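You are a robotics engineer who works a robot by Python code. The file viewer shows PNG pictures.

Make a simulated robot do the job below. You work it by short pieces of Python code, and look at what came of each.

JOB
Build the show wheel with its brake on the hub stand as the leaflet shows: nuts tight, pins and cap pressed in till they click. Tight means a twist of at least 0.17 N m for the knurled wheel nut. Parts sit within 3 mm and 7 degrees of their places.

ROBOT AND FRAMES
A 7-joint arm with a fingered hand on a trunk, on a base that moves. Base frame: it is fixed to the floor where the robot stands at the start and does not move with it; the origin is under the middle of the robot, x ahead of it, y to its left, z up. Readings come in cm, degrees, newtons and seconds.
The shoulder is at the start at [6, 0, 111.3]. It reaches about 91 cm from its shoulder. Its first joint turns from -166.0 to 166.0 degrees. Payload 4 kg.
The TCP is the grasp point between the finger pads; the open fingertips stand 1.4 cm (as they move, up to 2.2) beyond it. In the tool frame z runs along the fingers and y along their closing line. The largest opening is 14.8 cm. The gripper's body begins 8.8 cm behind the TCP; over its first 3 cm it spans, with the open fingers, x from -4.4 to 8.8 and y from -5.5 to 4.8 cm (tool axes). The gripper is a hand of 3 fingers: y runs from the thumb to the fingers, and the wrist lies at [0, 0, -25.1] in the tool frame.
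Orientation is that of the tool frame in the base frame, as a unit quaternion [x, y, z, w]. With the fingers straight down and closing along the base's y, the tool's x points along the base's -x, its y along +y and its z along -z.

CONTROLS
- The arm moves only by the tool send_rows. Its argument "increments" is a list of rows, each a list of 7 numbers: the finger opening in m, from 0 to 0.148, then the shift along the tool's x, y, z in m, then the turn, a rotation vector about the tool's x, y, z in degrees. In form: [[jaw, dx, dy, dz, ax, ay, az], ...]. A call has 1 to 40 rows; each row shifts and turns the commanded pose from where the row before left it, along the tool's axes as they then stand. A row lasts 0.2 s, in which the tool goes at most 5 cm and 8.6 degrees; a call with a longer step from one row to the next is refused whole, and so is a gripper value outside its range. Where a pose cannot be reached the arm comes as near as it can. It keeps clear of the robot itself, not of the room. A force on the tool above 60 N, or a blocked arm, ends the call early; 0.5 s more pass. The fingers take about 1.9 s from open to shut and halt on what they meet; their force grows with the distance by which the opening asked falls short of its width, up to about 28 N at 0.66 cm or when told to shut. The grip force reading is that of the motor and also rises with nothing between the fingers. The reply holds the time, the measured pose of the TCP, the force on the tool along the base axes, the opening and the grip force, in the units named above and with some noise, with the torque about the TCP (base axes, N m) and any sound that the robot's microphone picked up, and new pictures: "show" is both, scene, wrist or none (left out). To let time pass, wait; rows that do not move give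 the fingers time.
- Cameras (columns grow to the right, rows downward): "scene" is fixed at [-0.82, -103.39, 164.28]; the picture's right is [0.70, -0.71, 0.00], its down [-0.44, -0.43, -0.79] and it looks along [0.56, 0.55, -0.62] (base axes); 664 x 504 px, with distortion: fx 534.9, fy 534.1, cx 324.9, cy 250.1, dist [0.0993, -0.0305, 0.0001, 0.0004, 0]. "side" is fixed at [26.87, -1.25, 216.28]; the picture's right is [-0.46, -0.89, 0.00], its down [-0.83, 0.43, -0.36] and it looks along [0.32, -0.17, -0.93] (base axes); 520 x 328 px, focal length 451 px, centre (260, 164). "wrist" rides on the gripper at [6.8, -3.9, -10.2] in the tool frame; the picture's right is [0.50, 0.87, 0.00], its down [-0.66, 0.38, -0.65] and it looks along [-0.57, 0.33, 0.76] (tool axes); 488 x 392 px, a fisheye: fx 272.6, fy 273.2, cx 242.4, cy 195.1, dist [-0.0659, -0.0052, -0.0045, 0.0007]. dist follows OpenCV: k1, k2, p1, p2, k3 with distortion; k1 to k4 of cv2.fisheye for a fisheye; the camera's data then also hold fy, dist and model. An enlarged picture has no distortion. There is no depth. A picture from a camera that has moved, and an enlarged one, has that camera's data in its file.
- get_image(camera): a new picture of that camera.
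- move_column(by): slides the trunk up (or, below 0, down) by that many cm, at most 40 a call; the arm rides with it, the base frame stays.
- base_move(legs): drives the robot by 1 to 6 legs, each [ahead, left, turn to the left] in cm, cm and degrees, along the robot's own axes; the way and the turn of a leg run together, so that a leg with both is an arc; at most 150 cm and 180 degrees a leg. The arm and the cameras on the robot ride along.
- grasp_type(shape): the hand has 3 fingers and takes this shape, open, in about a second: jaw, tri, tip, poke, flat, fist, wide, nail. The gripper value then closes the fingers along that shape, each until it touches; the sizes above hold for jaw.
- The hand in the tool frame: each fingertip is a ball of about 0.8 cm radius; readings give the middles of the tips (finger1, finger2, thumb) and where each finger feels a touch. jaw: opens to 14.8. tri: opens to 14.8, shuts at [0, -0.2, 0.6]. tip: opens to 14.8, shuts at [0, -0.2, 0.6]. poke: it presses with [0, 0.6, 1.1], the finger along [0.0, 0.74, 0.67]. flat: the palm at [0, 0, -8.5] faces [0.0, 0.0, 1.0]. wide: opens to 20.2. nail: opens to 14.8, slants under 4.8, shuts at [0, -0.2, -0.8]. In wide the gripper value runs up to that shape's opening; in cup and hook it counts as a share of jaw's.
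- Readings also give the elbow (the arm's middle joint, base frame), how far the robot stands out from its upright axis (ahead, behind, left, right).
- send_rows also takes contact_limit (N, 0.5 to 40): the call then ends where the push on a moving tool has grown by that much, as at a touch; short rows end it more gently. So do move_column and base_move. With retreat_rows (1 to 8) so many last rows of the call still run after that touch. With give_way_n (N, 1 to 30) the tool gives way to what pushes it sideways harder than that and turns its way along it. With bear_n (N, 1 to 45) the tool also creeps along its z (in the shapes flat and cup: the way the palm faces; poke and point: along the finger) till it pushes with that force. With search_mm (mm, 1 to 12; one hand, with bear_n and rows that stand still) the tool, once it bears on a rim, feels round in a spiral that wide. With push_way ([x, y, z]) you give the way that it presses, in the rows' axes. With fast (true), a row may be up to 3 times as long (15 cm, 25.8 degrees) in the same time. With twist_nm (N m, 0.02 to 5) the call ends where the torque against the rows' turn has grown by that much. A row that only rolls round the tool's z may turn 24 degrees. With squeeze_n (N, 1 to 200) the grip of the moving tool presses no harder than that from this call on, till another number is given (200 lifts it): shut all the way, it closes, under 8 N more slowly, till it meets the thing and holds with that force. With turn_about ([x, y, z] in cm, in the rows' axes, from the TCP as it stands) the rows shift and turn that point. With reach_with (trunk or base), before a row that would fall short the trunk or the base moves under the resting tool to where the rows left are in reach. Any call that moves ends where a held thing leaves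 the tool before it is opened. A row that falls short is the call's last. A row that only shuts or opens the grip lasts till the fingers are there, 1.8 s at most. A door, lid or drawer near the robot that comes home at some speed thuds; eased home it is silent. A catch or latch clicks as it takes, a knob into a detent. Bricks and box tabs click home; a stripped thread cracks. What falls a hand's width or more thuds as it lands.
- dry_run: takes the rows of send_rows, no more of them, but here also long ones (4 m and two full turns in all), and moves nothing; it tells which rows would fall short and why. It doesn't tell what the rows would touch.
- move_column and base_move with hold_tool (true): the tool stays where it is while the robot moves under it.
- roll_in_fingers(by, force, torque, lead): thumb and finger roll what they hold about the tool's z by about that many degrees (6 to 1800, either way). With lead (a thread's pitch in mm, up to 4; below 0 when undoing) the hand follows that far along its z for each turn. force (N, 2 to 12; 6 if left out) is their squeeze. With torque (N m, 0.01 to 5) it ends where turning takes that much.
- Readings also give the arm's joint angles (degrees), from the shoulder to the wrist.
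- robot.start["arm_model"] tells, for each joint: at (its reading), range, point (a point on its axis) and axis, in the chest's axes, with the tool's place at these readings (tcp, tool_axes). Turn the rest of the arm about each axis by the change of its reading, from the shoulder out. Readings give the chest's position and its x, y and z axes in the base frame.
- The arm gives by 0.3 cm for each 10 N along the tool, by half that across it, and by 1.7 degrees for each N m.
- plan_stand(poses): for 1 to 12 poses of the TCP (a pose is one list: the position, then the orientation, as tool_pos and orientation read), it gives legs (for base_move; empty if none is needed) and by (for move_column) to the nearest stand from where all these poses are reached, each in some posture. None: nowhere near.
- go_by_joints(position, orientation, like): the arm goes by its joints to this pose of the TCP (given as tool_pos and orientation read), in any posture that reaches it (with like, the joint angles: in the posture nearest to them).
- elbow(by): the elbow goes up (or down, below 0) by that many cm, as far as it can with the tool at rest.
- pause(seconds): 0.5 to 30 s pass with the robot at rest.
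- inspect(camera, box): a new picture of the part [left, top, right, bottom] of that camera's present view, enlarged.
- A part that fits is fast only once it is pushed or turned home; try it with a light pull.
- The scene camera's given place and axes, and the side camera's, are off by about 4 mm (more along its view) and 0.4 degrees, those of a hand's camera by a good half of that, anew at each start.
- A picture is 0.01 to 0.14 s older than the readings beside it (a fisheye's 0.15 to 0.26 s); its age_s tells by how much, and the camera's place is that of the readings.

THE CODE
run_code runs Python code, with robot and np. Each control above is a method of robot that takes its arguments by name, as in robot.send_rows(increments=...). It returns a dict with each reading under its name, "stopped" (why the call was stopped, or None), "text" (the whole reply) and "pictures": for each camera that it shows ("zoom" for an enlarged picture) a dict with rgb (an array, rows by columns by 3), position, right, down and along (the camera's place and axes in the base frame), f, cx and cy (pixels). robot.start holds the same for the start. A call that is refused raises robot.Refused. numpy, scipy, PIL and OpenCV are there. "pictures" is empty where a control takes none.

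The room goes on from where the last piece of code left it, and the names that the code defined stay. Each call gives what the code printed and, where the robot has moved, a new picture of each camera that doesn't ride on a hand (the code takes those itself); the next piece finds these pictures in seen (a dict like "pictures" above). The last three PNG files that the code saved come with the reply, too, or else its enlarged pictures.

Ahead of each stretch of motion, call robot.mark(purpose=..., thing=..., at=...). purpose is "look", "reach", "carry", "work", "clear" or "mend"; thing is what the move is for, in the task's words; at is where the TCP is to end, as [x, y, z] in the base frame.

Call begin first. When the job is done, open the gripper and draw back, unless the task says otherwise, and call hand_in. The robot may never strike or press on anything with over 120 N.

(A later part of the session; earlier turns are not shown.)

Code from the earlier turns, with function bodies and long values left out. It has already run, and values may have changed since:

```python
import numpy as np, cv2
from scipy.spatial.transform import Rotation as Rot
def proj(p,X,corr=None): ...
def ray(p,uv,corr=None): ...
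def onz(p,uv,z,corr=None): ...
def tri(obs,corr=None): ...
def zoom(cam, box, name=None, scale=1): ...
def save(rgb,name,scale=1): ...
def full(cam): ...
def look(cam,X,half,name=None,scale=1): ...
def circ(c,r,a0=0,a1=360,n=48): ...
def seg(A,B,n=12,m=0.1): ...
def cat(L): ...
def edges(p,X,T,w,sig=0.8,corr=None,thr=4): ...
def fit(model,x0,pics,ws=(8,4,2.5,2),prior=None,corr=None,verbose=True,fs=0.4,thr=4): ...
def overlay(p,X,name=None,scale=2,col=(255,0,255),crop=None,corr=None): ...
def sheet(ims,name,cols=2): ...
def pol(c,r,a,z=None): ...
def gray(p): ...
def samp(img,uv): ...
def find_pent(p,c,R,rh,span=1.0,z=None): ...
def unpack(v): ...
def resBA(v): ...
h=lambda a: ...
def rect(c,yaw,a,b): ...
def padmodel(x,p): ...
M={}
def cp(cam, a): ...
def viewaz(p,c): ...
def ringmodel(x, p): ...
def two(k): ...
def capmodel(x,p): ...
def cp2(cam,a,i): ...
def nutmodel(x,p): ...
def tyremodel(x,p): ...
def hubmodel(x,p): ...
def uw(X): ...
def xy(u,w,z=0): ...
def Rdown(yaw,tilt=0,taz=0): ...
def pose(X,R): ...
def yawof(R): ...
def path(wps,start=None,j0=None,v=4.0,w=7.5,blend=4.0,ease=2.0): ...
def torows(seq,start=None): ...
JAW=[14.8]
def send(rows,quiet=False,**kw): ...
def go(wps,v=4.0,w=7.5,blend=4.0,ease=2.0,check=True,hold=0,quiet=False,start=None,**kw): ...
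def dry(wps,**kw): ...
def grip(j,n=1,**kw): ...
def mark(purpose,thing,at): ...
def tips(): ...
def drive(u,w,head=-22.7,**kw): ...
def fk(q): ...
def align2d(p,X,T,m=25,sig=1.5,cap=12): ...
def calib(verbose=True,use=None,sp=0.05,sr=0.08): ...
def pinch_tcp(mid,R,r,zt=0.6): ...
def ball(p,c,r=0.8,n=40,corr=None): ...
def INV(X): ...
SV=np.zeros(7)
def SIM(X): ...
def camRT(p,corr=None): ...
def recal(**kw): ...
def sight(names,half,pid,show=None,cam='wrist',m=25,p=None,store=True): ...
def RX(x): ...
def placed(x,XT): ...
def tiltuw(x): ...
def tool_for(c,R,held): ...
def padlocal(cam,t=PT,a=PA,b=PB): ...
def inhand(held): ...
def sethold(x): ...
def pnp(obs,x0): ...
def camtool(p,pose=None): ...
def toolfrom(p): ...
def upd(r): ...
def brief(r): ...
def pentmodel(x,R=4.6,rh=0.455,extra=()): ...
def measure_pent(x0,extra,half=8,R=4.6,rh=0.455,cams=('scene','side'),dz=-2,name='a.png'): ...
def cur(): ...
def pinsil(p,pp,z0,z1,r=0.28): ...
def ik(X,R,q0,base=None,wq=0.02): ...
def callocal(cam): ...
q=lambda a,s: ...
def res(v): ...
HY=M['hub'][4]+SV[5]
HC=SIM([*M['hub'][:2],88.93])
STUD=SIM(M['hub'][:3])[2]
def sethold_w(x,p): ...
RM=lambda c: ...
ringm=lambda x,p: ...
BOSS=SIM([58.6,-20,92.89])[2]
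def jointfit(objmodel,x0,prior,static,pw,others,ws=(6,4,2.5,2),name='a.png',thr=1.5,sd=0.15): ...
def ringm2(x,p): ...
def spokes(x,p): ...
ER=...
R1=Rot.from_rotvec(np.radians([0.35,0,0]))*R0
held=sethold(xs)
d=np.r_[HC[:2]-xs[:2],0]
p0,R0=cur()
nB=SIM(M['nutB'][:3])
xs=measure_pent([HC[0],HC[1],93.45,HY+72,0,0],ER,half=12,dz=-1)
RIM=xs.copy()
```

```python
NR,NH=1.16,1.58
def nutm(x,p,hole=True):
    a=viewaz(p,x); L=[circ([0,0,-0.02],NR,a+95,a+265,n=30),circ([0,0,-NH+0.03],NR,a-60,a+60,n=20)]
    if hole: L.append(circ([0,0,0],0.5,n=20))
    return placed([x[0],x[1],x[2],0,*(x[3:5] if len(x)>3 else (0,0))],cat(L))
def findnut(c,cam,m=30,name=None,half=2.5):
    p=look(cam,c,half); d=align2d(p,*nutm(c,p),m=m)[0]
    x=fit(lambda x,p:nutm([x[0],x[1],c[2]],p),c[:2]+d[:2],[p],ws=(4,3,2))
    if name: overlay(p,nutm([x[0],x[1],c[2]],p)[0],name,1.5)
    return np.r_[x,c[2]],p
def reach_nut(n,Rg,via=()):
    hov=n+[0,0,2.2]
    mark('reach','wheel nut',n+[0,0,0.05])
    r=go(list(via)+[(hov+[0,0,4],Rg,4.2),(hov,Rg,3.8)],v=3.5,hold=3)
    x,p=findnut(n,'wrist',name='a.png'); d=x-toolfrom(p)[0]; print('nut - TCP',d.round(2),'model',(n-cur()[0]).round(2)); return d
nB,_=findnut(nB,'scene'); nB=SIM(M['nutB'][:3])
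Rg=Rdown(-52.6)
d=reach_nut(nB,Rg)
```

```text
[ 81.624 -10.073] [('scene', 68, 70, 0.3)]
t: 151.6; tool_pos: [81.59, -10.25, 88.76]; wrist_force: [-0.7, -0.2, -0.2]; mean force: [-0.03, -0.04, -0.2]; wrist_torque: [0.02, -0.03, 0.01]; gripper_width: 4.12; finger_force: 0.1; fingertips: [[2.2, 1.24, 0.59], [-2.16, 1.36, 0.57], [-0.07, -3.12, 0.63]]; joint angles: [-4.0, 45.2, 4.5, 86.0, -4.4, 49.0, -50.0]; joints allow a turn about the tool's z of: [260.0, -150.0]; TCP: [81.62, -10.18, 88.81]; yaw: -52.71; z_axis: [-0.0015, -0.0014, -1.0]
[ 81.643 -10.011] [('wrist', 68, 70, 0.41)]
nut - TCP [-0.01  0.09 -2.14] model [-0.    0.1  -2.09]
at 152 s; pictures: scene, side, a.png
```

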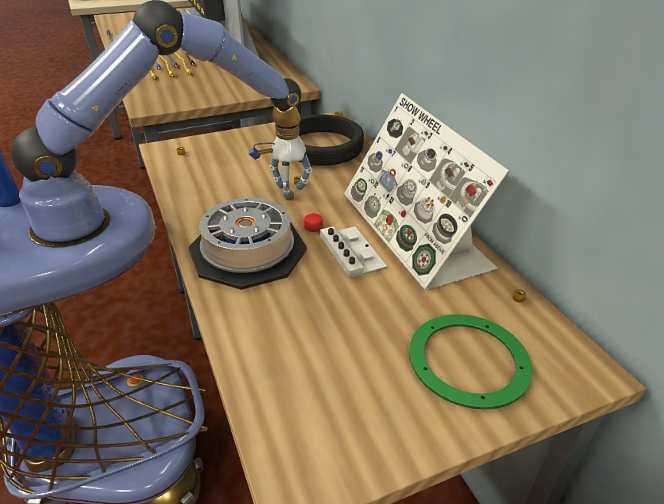

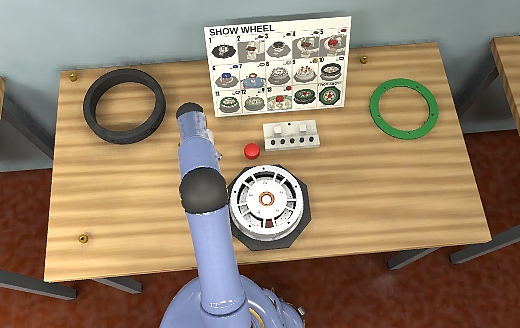

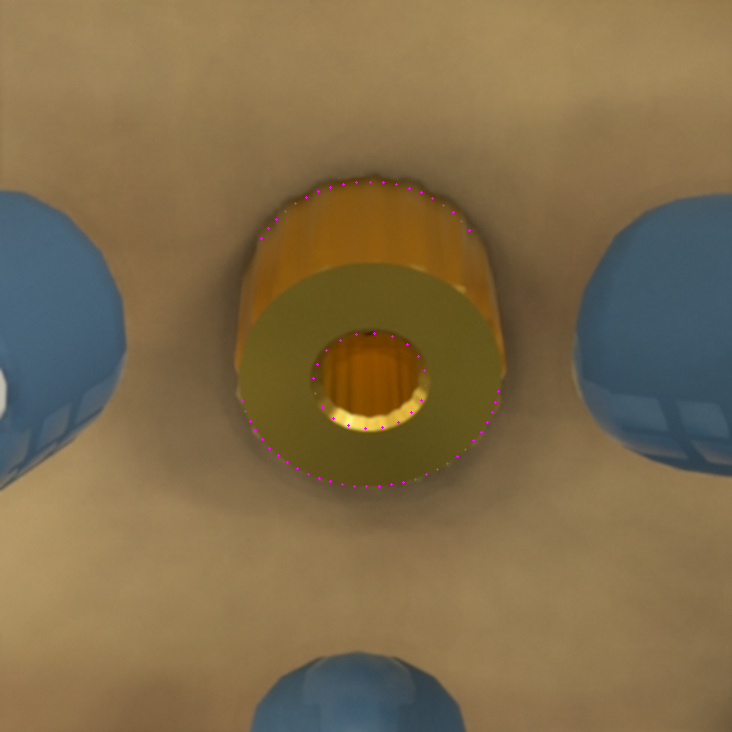

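```python
SR=M['hub'][3]*(1+SV[6]/100)
def stud(i): return pol([HC[0],HC[1],STUD],SR,HY+72*i)
def take_nut(n,d,sq=8):
    p0,R0=cur()
    r=go([(p0+[d[0],d[1],d[2]-0.02],R0)],v=0.8,quiet=True)
    r=grip(0,2,squeeze_n=sq)
    p0,R0=cur(); pw=look('wrist',p0,2.5)
    x=fit(nutm,[*toolfrom(pw)[0][:2],toolfrom(pw)[0][2]+0.1,0,0],[pw],ws=(12,6,3,2),prior=[.3,.3,.3,3,3])
    overlay(pw,nutm(x,pw)[0],'a.png',1.5)
    held=sethold_w([*x[:3],0,0,0],pw); print('held',held[0]); return held
held=take_nut(nB,d)
```

```text
t: 154.6; tool_pos: [81.55, -10.17, 86.76]; wrist_force: [0.7, 0.1, -0.3]; mean force: [0.04, 0.24, 0.28]; wrist_torque: [-0.01, -0.01, -0.03]; gripper_width: 1.96; finger_force: 8.3; fingertips: [[1.59, 0.91, 0.53], [-1.41, 0.85, 0.47], [-0.01, -1.59, 0.6]]; touch: [[1.12, 0.6, 0.54], [-0.95, 0.5, 0.58], [0.02, -1.07, 0.61]]; joint angles: [-4.1, 47.3, 4.4, 86.2, -4.6, 46.7, -49.7]; joints allow a turn about the tool's z of: [260.0, -160.0]; TCP: [81.65, -10.16, 86.78]; yaw: -52.73; z_axis: [-0.0009, -0.0013, -1.0]
[ 81.666 -10.071  86.832   1.807  -0.846] [('wrist', 65, 70, 0.35)]
held [ 0.1   -0.017 -0.026]
at 155 s; pictures: scene, side, a.png
```

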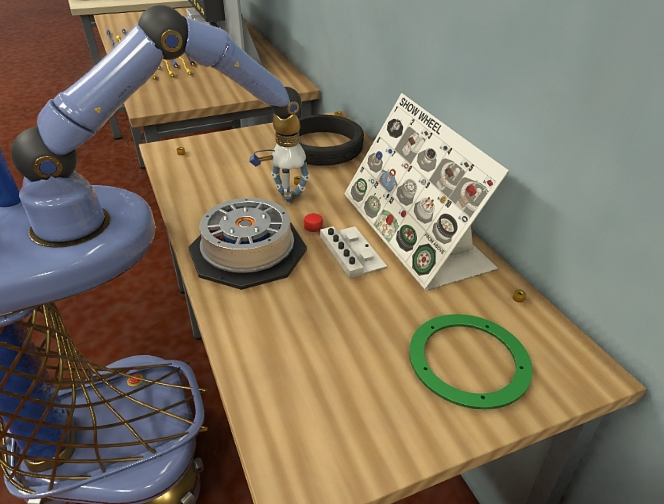

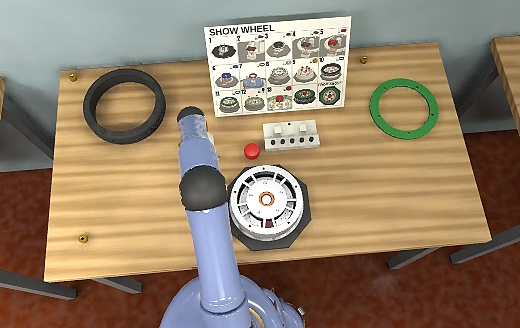

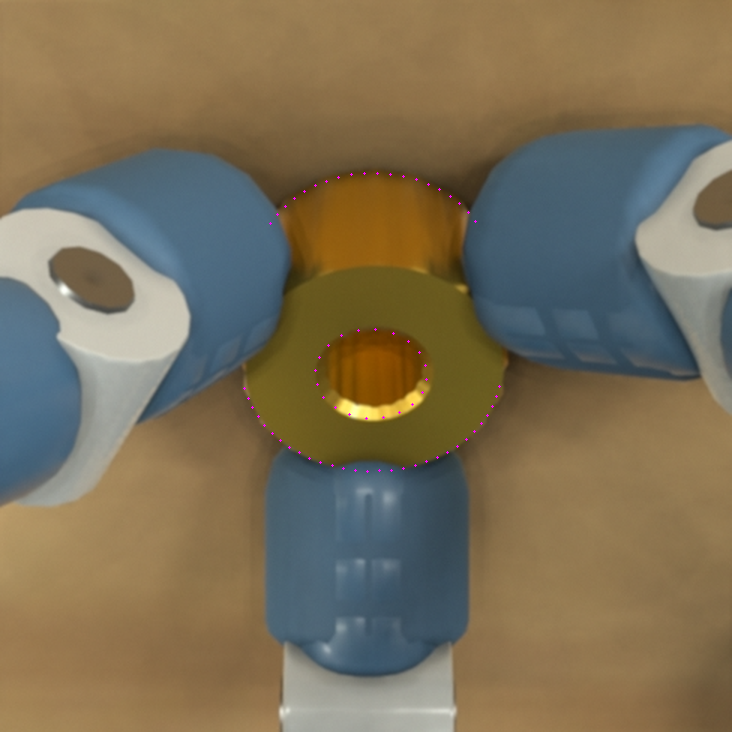

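```python
def rimstatic(pw,skip=()):
    c=RIM[:3]; L=[circ(c,2.2,n=60),circ(c+[0,0,-0.02],5.8,n=90)]
    L+=[circ(stud(i),0.285,n=16) for i in range(5) if i not in skip]
    return cat(L)
DONE=[]
def measure_nut(i,held):
    x0=inhand(held); pw=look('wrist',x0[:3]+[0,0,-2],5.5); pc=look('scene',x0[:3]+[0,0,-1],2)
    # coarse registration of the hand camera on the rim
    x,dw=jointfit(nutm,[*x0[:3],0,0],[.15,.15,.15,2,2],rimstatic(pw,DONE+[i]),pw,[pc],ws=(7,4,2.5,2))
    b=x[:3]+RX([*x[:3],0,x[3],x[4]]).apply([0,0,-NH]); e=b-stud(i); print('bottom - stud',e.round(3)); return x,e
def carry_nut(i,held,Rt,via=(),gap=0.45):
    p0,R0=cur(); tg=stud(i)+[0,0,NH+gap]-Rt.apply(held[0])
    mark('carry','wheel nut',tg)
    r=go([(np.r_[p0[:2],97.5],None)]+list(via)+[(tg+[0,0,2.5],Rt),(tg,Rt)],v=3.2,blend=3,hold=3)
    return measure_nut(i,held)
x,e=carry_nut(0,held,Rg)
```

```text
t: 157.9; tool_pos: [63.2, -22.1, 96.44]; wrist_force: [-0.1, -0.5, -0.8]; mean force: [0.08, -0.09, -0.65]; wrist_torque: [0.01, 0.04, -0.02]; gripper_width: 1.92; finger_force: 8.1; fingertips: [[1.59, 0.91, 0.53], [-1.42, 0.76, 0.51], [-0.01, -1.59, 0.6]]; touch: [[1.2, 0.53, 0.53], [-1.02, 0.45, 0.61], [0.03, -1.14, 0.6]]; joint angles: [18.1, 22.2, 2.7, 111.2, -1.6, 46.6, -74.5]; joints allow a turn about the tool's z of: [300.0, -150.0]; TCP: [63.28, -22.04, 96.45]; yaw: -52.7; z_axis: [-0.0017, -0.0014, -1.0]
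[ 63.39  -22.008  96.362   2.062   0.182  -0.065   0.06    0.077] [('wrist', 196, 284, 0.49), ('scene', 60, 70, 0.62)]
bottom - stud [ 0.183 -0.05   0.265]
at 158 s; pictures: scene, side, a.png
```

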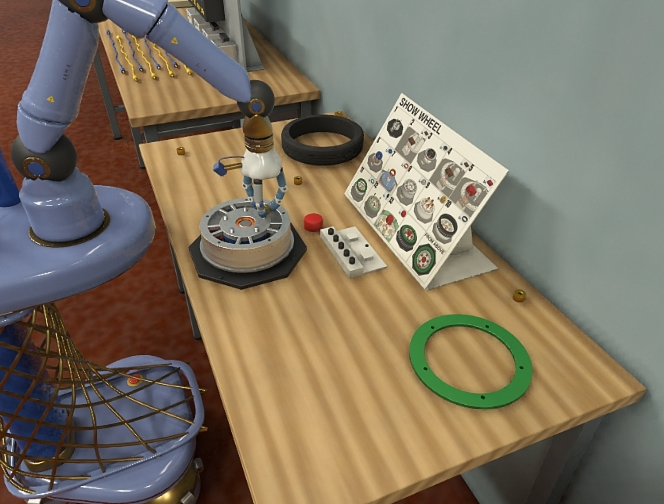

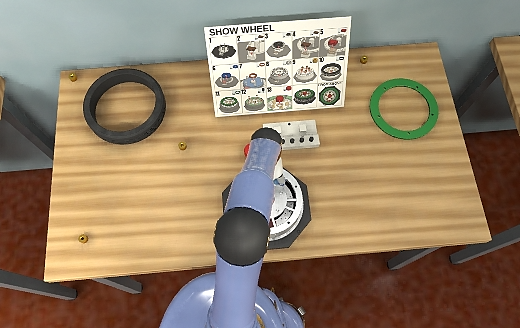

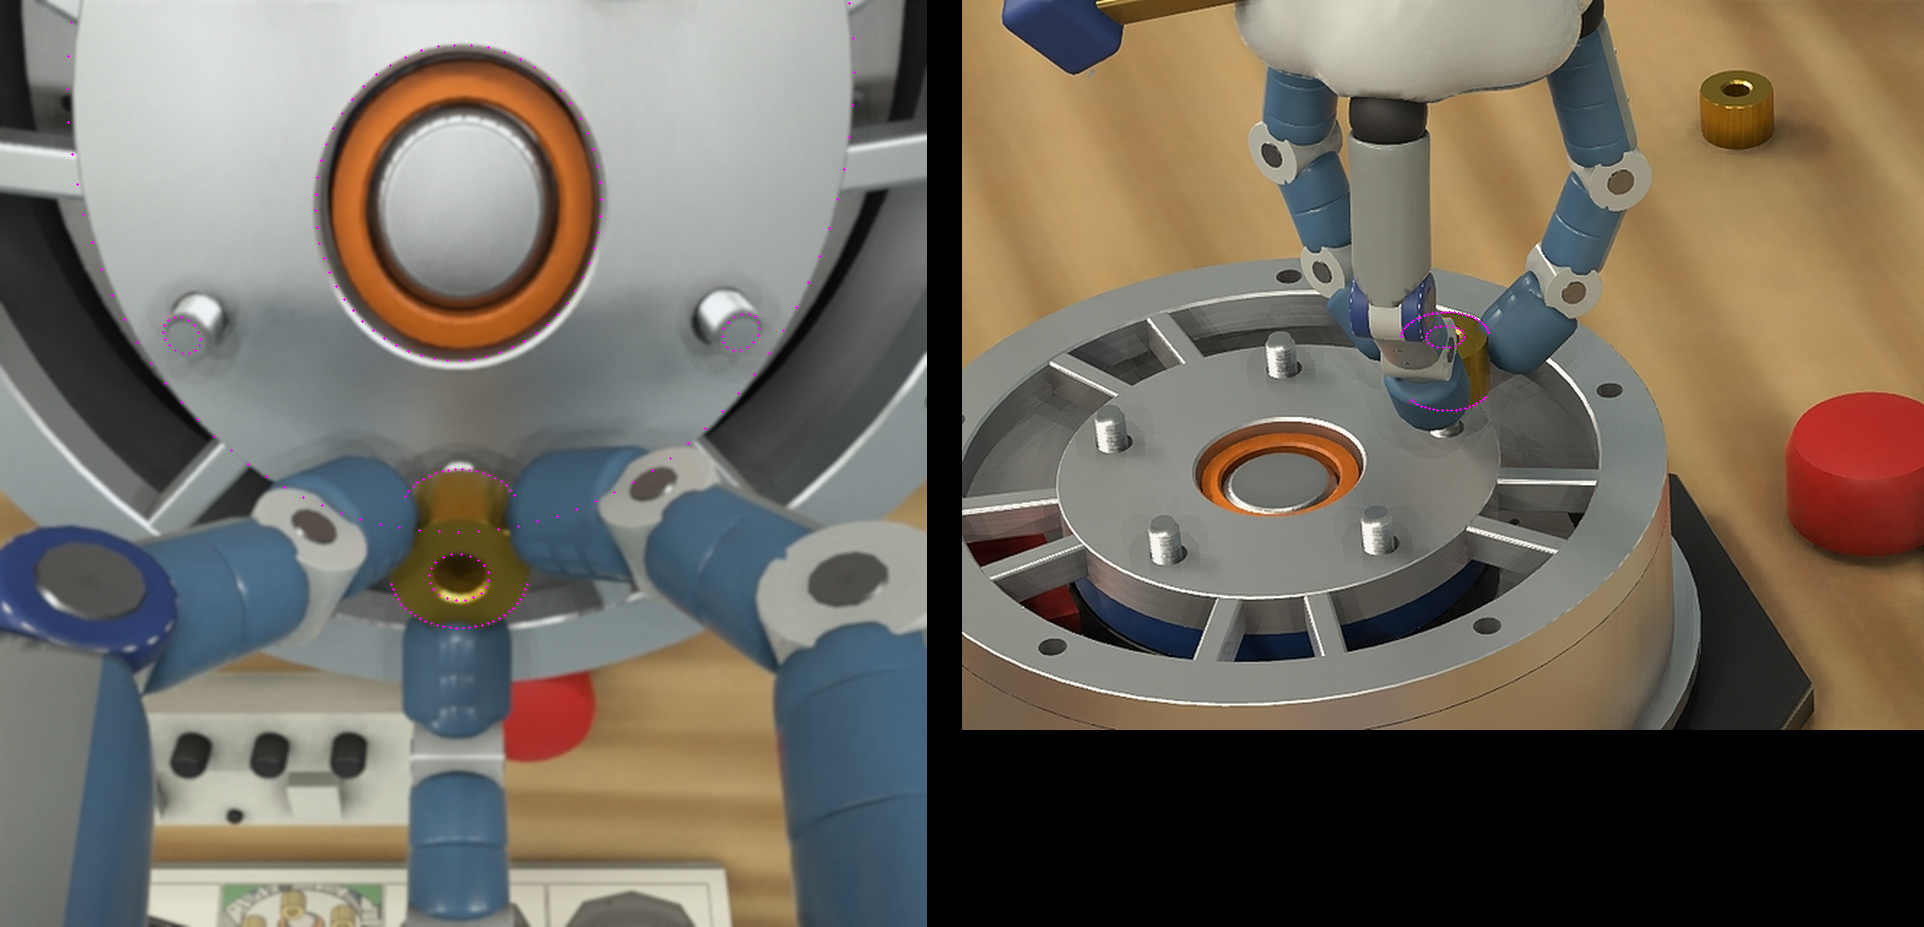

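```python
x0=inhand(held); pw=look('wrist',x0[:3]+[0,0,-2],5.5); pc=look('scene',x0[:3]+[0,0,-1],2)
def stat(v,p):
    c=RIM[:3]; L=[circ(c,v[3],n=60),circ(c,v[4],-110,-50,n=16),circ(c,v[4],5,65,n=16),circ([HC[0],HC[1],BOSS],v[5],n=30)]+[circ(stud(i),0.285,n=24) for i in (1,4)]
    X,T=cat(L); return X+v[:3],T
v_=fit(stat,[-0.06,0.06,0.07,2.24,5.73,1.26],[pw],ws=(4,3,2),prior=[.2,.2,.2,.1,.1,.1])
pz=look('wrist',x0[:3]+[0,0,-0.8],2.2)
xn=fit(nutm,[*(x[:3]+[-0.06,0.06,0.07]),0,0],[pz],ws=(8,4,3,2),prior=[.2,.2,.2,.5,.5])
print('wrist only: nut - stud',(xn[:3]-v_[:3]-[0,0,NH]-stud(0)).round(3))
xn2=xn[:3]-v_[:3]
sheet([overlay(pw,stat(v_,pw)[0],scale=1.4),overlay(pz,nutm(xn,pz)[0],scale=1.4),overlay(pc,np.r_[circ(xn2,NR)[0],circ(xn2-[0,0,NH],NR)[0],circ(np.r_[stud(0)[:2],RIM[2]],0.4,n=20)[0]],scale=5,crop=(270,190,400,320))],'a.png',2)
```

```text
[-0.073  0.083  0.129  2.196  5.786  1.295] [('wrist', 147, 170, 0.49)]
[ 63.231 -21.933  96.537   2.438  -0.934] [('wrist', 62, 70, 0.6)]
wrist only: nut - stud [ 0.102 -0.115  0.309]
at 158 s; pictures: a.png
```

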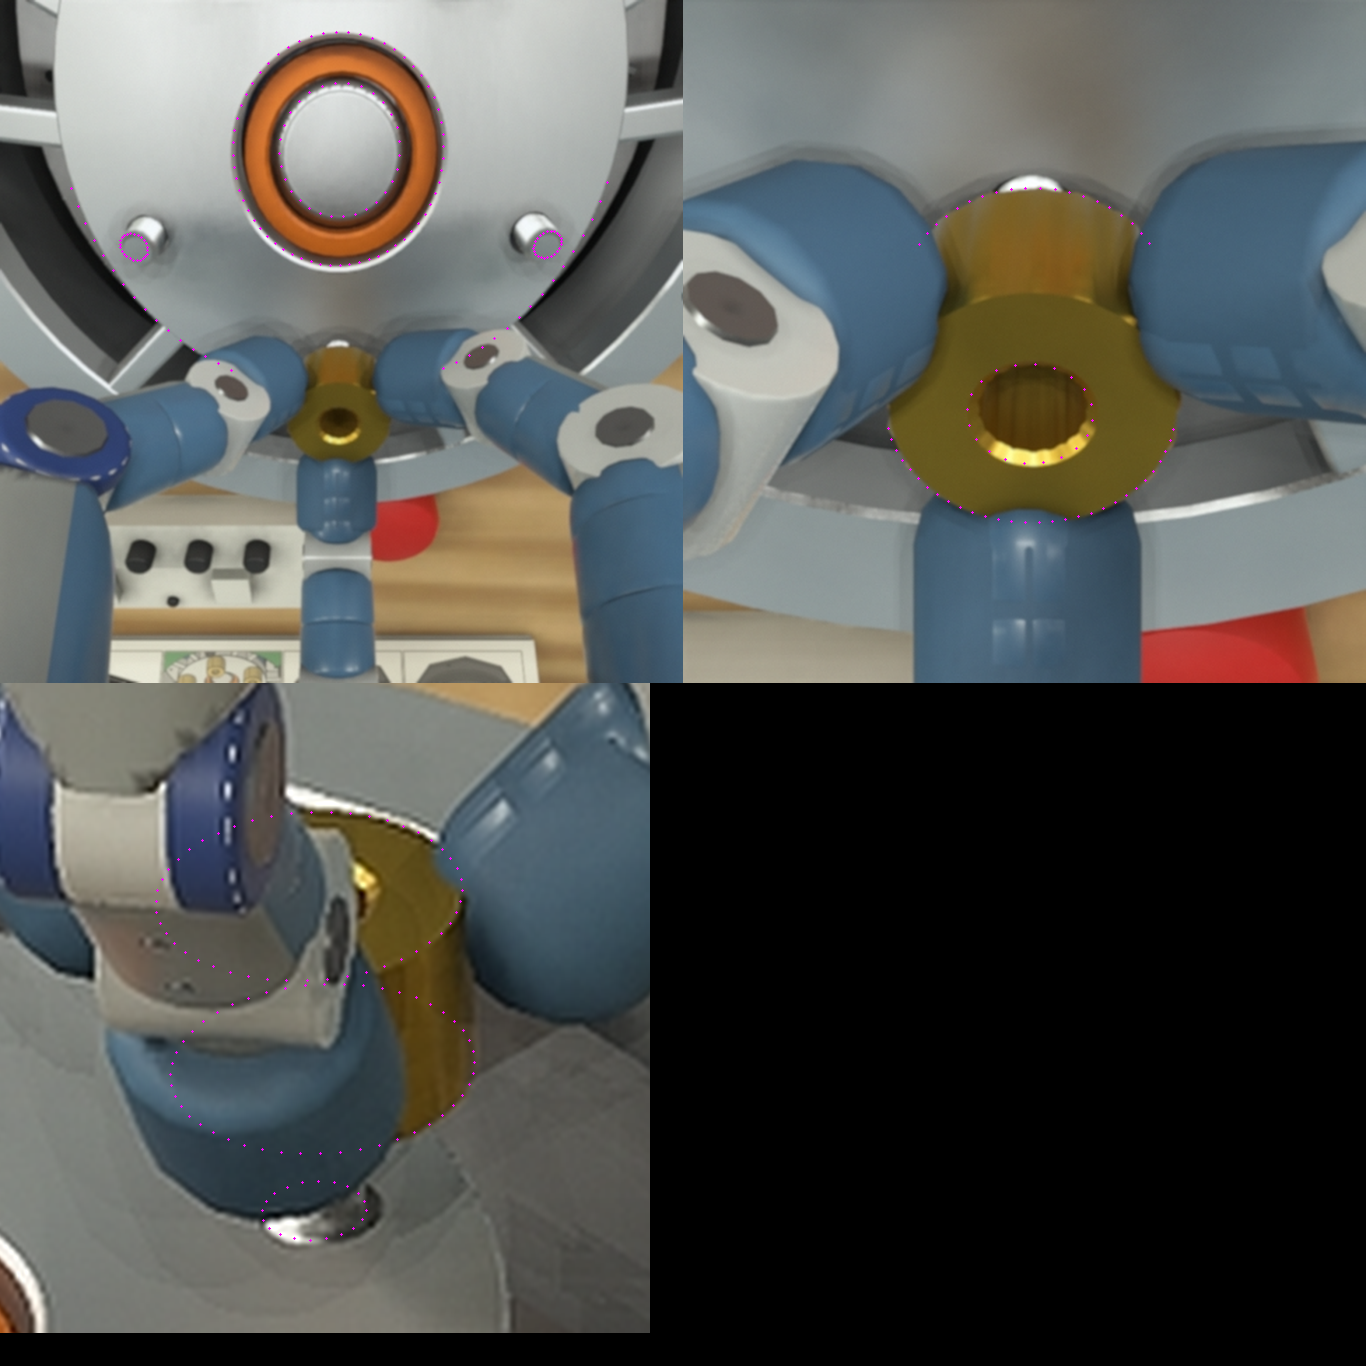

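```python
held=sethold([*(stud(0)+[0.15,-0.07,NH+0.29]),0,0,0])
p0,R0=cur(); d=np.array([-0.15,0.07,0])
mark('carry','wheel nut',p0+d+[0,0,-0.5])
r=go([(p0+d+[0,0,-0.05],R0),(p0+d+[0,0,-1.0],R0)],v=0.2,blend=0.05,contact_limit=3)
r=upd(robot.pause(seconds=0.5)); brief(r)
x,e=measure_nut(0,held)
```

```text
stopped: stopped in row 7: the force on the tool changed by as much as was asked; the commanded pose now lies on the row's line, as far along as the tool got; t: 159.7; tool_pos: [62.92, -21.92, 95.81]; wrist_force: [-0.1, -2.1, -0.8]; wrist_torque: [-0.02, -0.01, 0.03]; gripper_width: 1.92; finger_force: 7.9; fingertips: [[1.66, 0.81, 0.44], [-1.53, 0.82, 0.51], [0.01, -1.67, 0.63]]; touch: [[1.13, 0.63, 0.5], [-1.07, 0.4, 0.56], [-0.09, -1.15, 0.56]]; joint angles: [18.1, 22.4, 2.8, 112.1, -1.6, 45.6, -74.4]; joints allow a turn about the tool's z of: [300.0, -150.0]; stopped in row 7: the force on the tool changed by as much as was asked; the commanded pose now lies on the row's line, as far along as the tool got; TCP: [63.06, -21.81, 95.87]; yaw: -52.73; z_axis: [-0.0023, -0.0009, -1.0]
t: 160.2; tool_pos: [62.92, -21.84, 95.92]; wrist_force: [0.3, 0.3, 0.5]; mean force: [-0.07, -0.38, -0.58]; wrist_torque: [0.02, 0.03, 0.0]; gripper_width: 2.0; finger_force: 8.0; fingertips: [[1.66, 0.81, 0.44], [-1.53, 0.82, 0.51], [0.01, -1.67, 0.63]]; touch: [[1.11, 0.67, 0.43], [-1.12, 0.46, 0.44], [-0.11, -1.07, 0.59]]; joint angles: [18.1, 22.3, 2.8, 112.1, -1.6, 45.6, -74.4]; TCP: [63.05, -21.76, 95.95]; yaw: -52.74; z_axis: [-0.0021, -0.001, -1.0]
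[ 63.219 -21.859  95.873   1.167  -0.608  -0.079   0.183   0.11 ] [('wrist', 197, 284, 0.44), ('scene', 57, 70, 0.61)]
bottom - stud [ 0.034  0.074 -0.225]
at 160 s; pictures: scene, side, a.png
```

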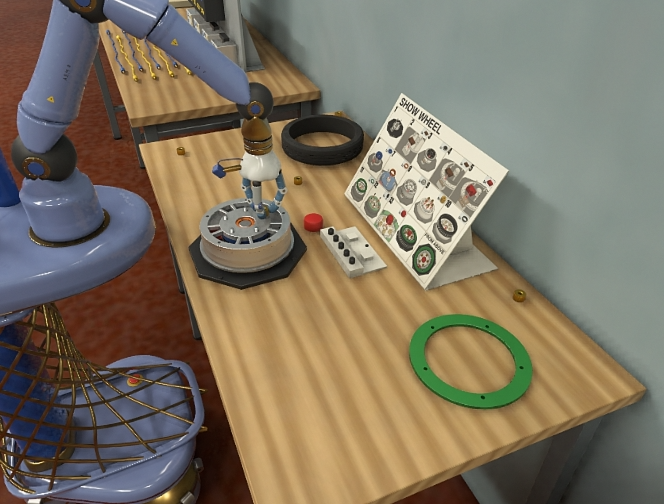

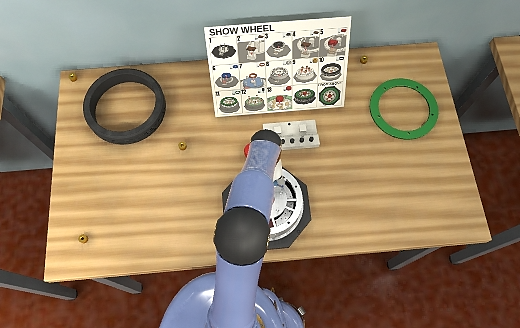

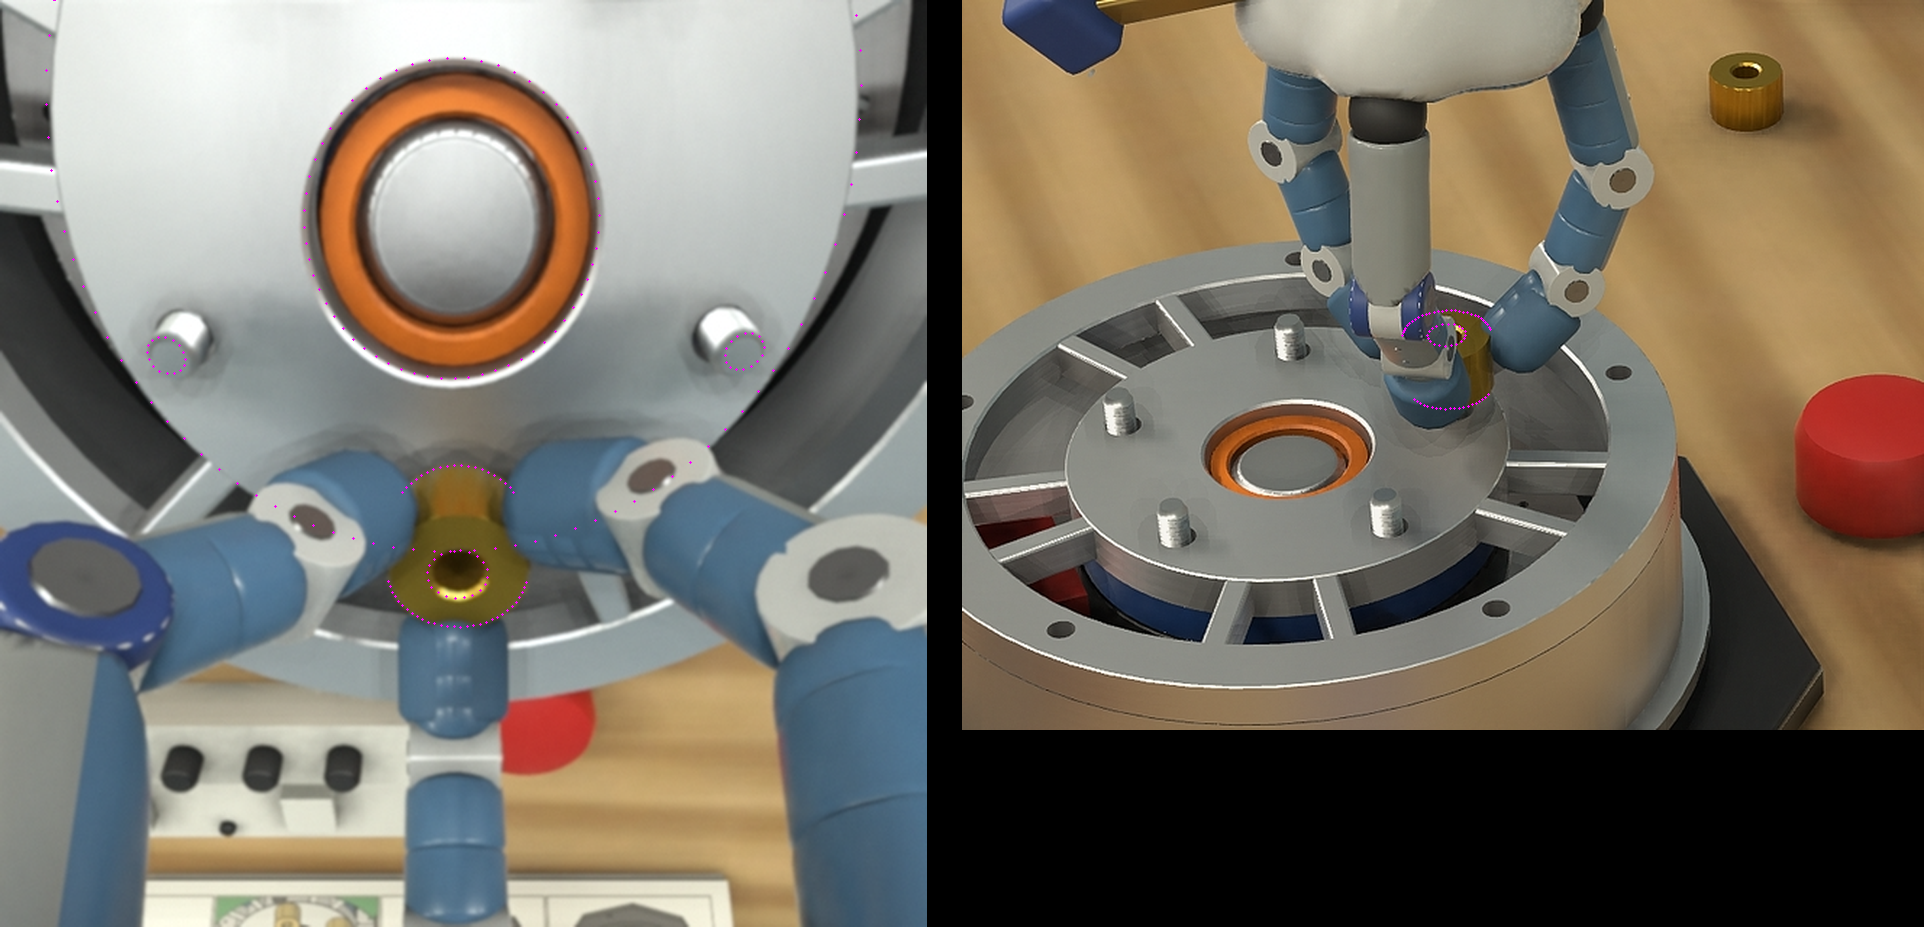

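```python
p0,R0=cur(); mark('work','wheel nut',p0)
r=send([[0,0,0,0,0,0,0]]*2,bear_n=3); z0=cur()[0][2]
x,e=measure_nut(0,held); zA=x[2]
r=send([[0,0,0,0,0,0,20]]*12,bear_n=3,twist_nm=0.15)
r=upd(robot.pause(seconds=0.5)); brief(r)
x,e=measure_nut(0,held); print('dz',x[2]-zA,cur()[0][2]-z0)
```

```text
t: 161.1; tool_pos: [63.06, -21.96, 95.78]; wrist_force: [0.8, 0.9, -0.2]; mean force: [0.09, -0.63, -0.49]; wrist_torque: [-0.02, -0.02, 0.02]; gripper_width: 2.13; finger_force: 7.8; fingertips: [[1.57, 0.87, 0.48], [-1.53, 0.82, 0.51], [0.0, -1.67, 0.52]]; touch: [[0.99, 0.7, 0.54], [-1.09, 0.42, 0.54], [-0.07, -1.15, 0.54]]; joint angles: [18.1, 22.5, 2.7, 112.2, -1.7, 45.3, -74.5]; joints allow a turn about the tool's z of: [300.0, -150.0]; TCP: [63.08, -21.88, 95.77]; yaw: -52.69; z_axis: [-0.0023, -0.0022, -1.0]
[ 63.224 -21.905  95.719   1.131  -0.185  -0.106   0.061   0.043] [('wrist', 195, 284, 0.37), ('scene', 55, 70, 0.41)]
bottom - stud [ 0.026  0.027 -0.379]
t: 164.0; tool_pos: [63.08, -21.8, 95.51]; wrist_force: [2.2, -1.9, 1.3]; wrist_torque: [-0.01, -0.02, 0.03]; gripper_width: 2.14; finger_force: 7.5; fingertips: [[1.57, 0.79, 0.46], [-1.37, 0.82, 0.49], [-0.01, -1.67, 0.44]]; touch: [[1.06, 0.51, 0.52], [-0.93, 0.38, 0.45], [0.05, -1.15, 0.48]]; joint angles: [-23.2, 31.1, -49.0, 112.3, 30.8, 50.3, 137.7]; joints allow a turn about the tool's z of: [60.0, -360.0]; TCP: [63.18, -21.87, 95.5]; yaw: 67.4; z_axis: [0.0052, 0.0009, -1.0]
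t: 164.5; tool_pos: [63.08, -21.8, 95.51]; wrist_force: [2.4, -2.2, 3.6]; mean force: [2.05, -2.32, 2.82]; wrist_torque: [-0.02, -0.02, 0.03]; gripper_width: 2.14; finger_force: 8.2; fingertips: [[1.57, 0.79, 0.46], [-1.37, 0.82, 0.49], [-0.01, -1.67, 0.44]]; touch: [[1.09, 0.56, 0.52], [-1.02, 0.37, 0.51], [-0.02, -1.06, 0.51]]; joint angles: [-23.2, 31.1, -49.0, 112.3, 30.8, 50.3, 137.7]; TCP: [63.18, -21.87, 95.49]; yaw: 67.42; z_axis: [0.0043, 0.0014, -1.0]
[ 63.157 -21.924  95.546  -0.779  -2.84    0.103  -0.065  -0.045] [('wrist', 223, 284, 0.55), ('scene', 60, 70, 0.81)]
bottom - stud [ 0.033 -0.045 -0.55 ]
dz -0.17262490043744094 -0.2760526163204702
at 164 s; pictures: scene, side, a.png
```

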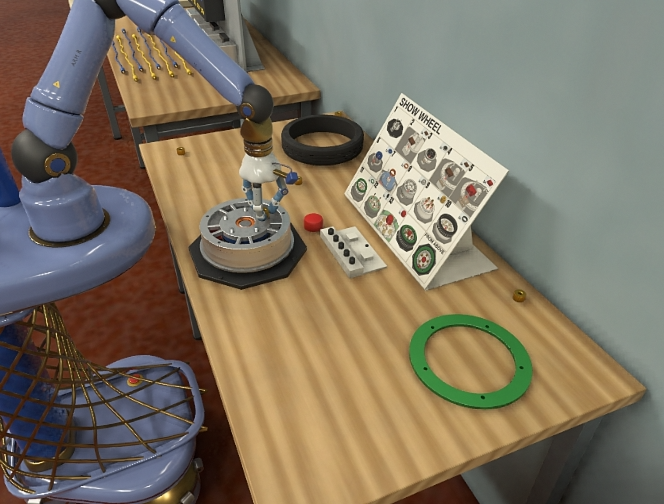

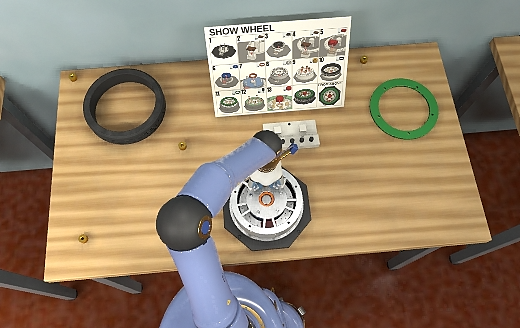

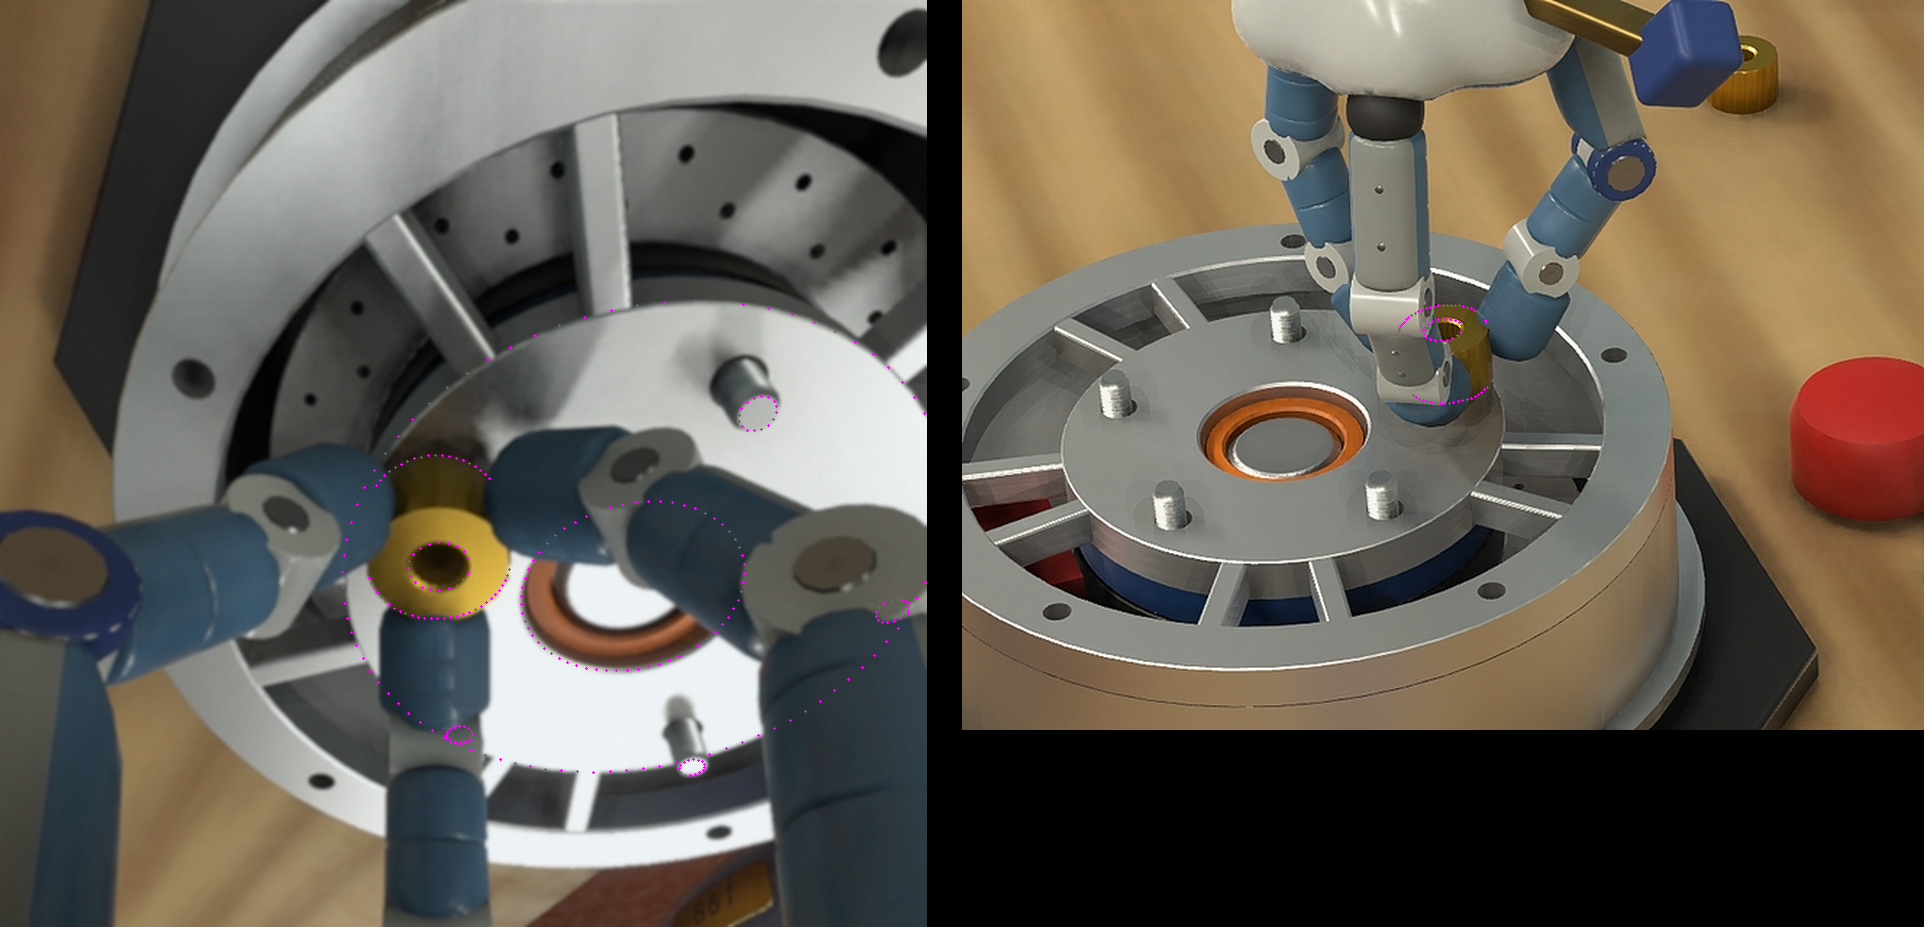

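```python
mark('work','wheel nut',stud(0)+[0,0,0.55])
r=robot.roll_in_fingers(by=360,force=6,torque=0.22,lead=1.75); upd(r); print(r['text'])
pc=look('scene',stud(0),2.2,'b.png',1.5); pw=look('wrist',stud(0),4,'a.png',1.5)
```

```text
t: 190.6
tool_pos: [63.06, -21.98, 95.23]
orientation: [-0.555, 0.832, -0.002, 0.004]
wrist_force: [-0.3, 0.4, 0.1]
mean force: [-0.23, -0.33, -0.14]
wrist_torque: [0.02, 0.0, 0.03]
gripper_width: 3.03
finger_force: 0.1
shape: tip
fingertips: [[1.97, 1.24, 0.57], [-2.02, 1.14, 0.59], [-0.01, -2.39, 0.63]]
joint angles: [-21.1, 30.4, -46.4, 112.6, 29.6, 49.1, 138.3]
elbow: [49.46, 0.69, 138.96]
trunk travel left (down, up): [-54.8, 4.2]
robot x, y, heading: [24.7, 6.59, -23.0]
stands out: [52.8, 32.5, 31.6, 31.6]
chest position: [24.89, 6.6, 111.38]
chest axes: [[0.9224, -0.3863, -0.0001], [0.3863, 0.9224, -0.0001], [0.0001, 0.0, 1.0]]
fingers rolled: 360.0
strokes: 3
at 191 s; pictures: scene, side, b.png, a.png
```

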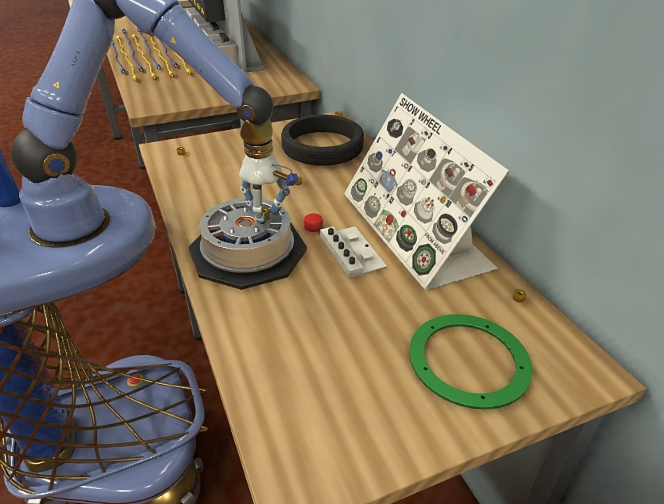

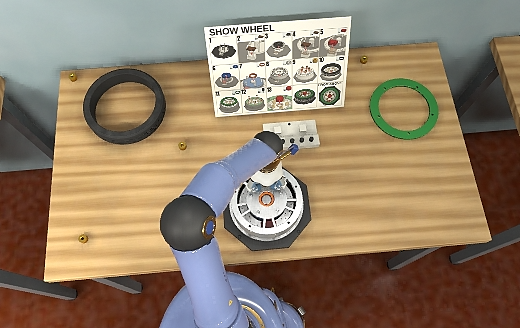

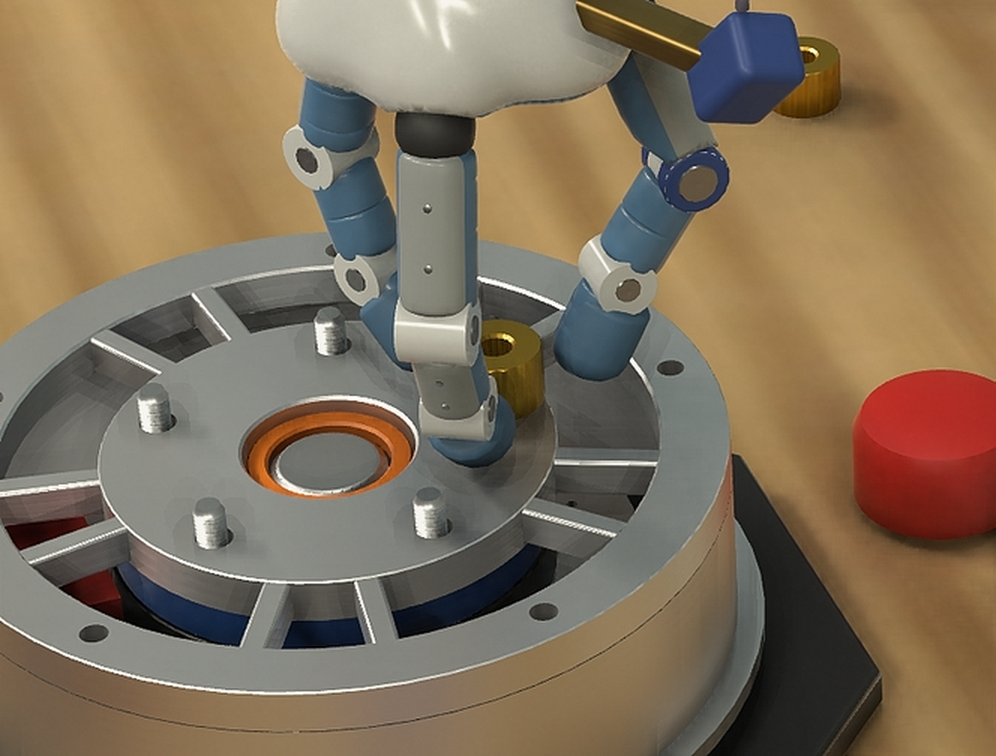

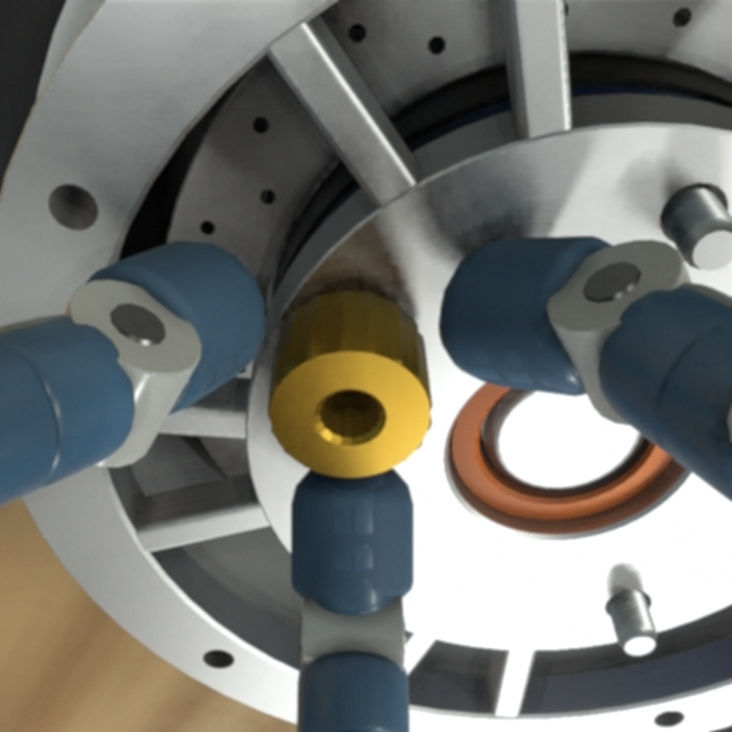

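```python
def nut_on(i,z0=95.3,others=True):
    c=np.r_[stud(i)[:2],z0]; pw=look('wrist',c+[0,0,-2],5.5); pc=look('scene',c+[0,0,-1],2)
    x,dw=jointfit(nutm,[*c,0,0],[.03,.03,.5,1,1],rimstatic(pw,DONE+[i]),pw,[pc],ws=(8,4,2.5,2))
    print('nut top',x.round(3),'gap',round(x[2]-NH-RIM[2],3),dw.round(2)); return x
x=nut_on(0)
print(r)
```

```text
[ 63.186 -21.961  95.464   0.256  -0.188   0.165  -0.037   0.108] [('wrist', 231, 284, 0.49), ('scene', 61, 70, 0.3)]
nut top [ 63.186 -21.961  95.464   0.256  -0.188] gap 0.388 [ 0.16 -0.04  0.11]
{'stopped': None, 'text': 't: 190.6\ntool_pos: [63.06, -21.98, 95.23]\norientation: [-0.555, 0.832, -0.002, 0.004]\nwrist_force: [-0.3, 0.4, 0.1]\nmean force: [-0.23, -0.33, -0.14]\nwrist_torque: [0.02, 0.0, 0.03]\ngripper_width: 3.03\nfinger_force: 0.1\nshape: tip\nfingertips: [[1.97, 1.24, 0.57], [-2.02, 1.14, 0.59], [-0.01, -2.39, 0.63]]\njoint angles: [-21.1, 30.4, -46.4, 112.6, 29.6, 49.1, 138.3]\nelbow: [49.46, 0.69, 138.96]\ntrunk travel left (down, up): [-54.8, 4.2]\nrobot x, y, heading: [24.7, 6.59, -23.0]\nstands out: [52.8, 32.5, 31.6, 31.6]\nchest position: [24.89, 6.6, 111.38]\nchest axes: [[0.9224, -0.3863, -0.0001], [0.3863, 0.9224, -0.0001], [0.0001, 0.0, 1.0]]\nfingers rolled: 360.0\nstrokes: 3', 't': 190.6, 'tool_pos': [63.06, -21.98, 95.23], 'orientation': [-0.555, 0.832, -0.002, 0.004], 'wrist_force': [-0.3, 0.4, 0.1], 'mean force': [-0.23, -0.33, -0.14], 'wrist_torque': [0.02, 0.0, 0.03], 'gripper_width': 3.03, 'finger_force': 0.1, 'shape': 'tip', 'fingertips': [[1.97, 1.24, 0.57], [-2.02, 1.14, 0.59], [-0.01, -2.39, 0.63]], 'joint angles': [-21.1, 30.4, -46.4, 112.6, 29.6, 49.1, 138.3], 'elbow': [49.46, 0.69, 138.96], 'trunk travel left (down, up)': [-54.8, 4.2], 'robot x, y, heading': [24.7, 6.59, -23.0], 'stands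 out': [52.8, 32.5, 31.6, 31.6], 'chest position': [24.89, 6.6, 111.38], 'chest axes': [[0.9224, -0.3863, -0.0001], [0.3863, 0.9224, -0.0001], [0.0001, 0.0, 1.0]], 'fingers rolled': 360.0, 'strokes': 3, 'pictures': {}}
at 191 s; pictures: a.png
```

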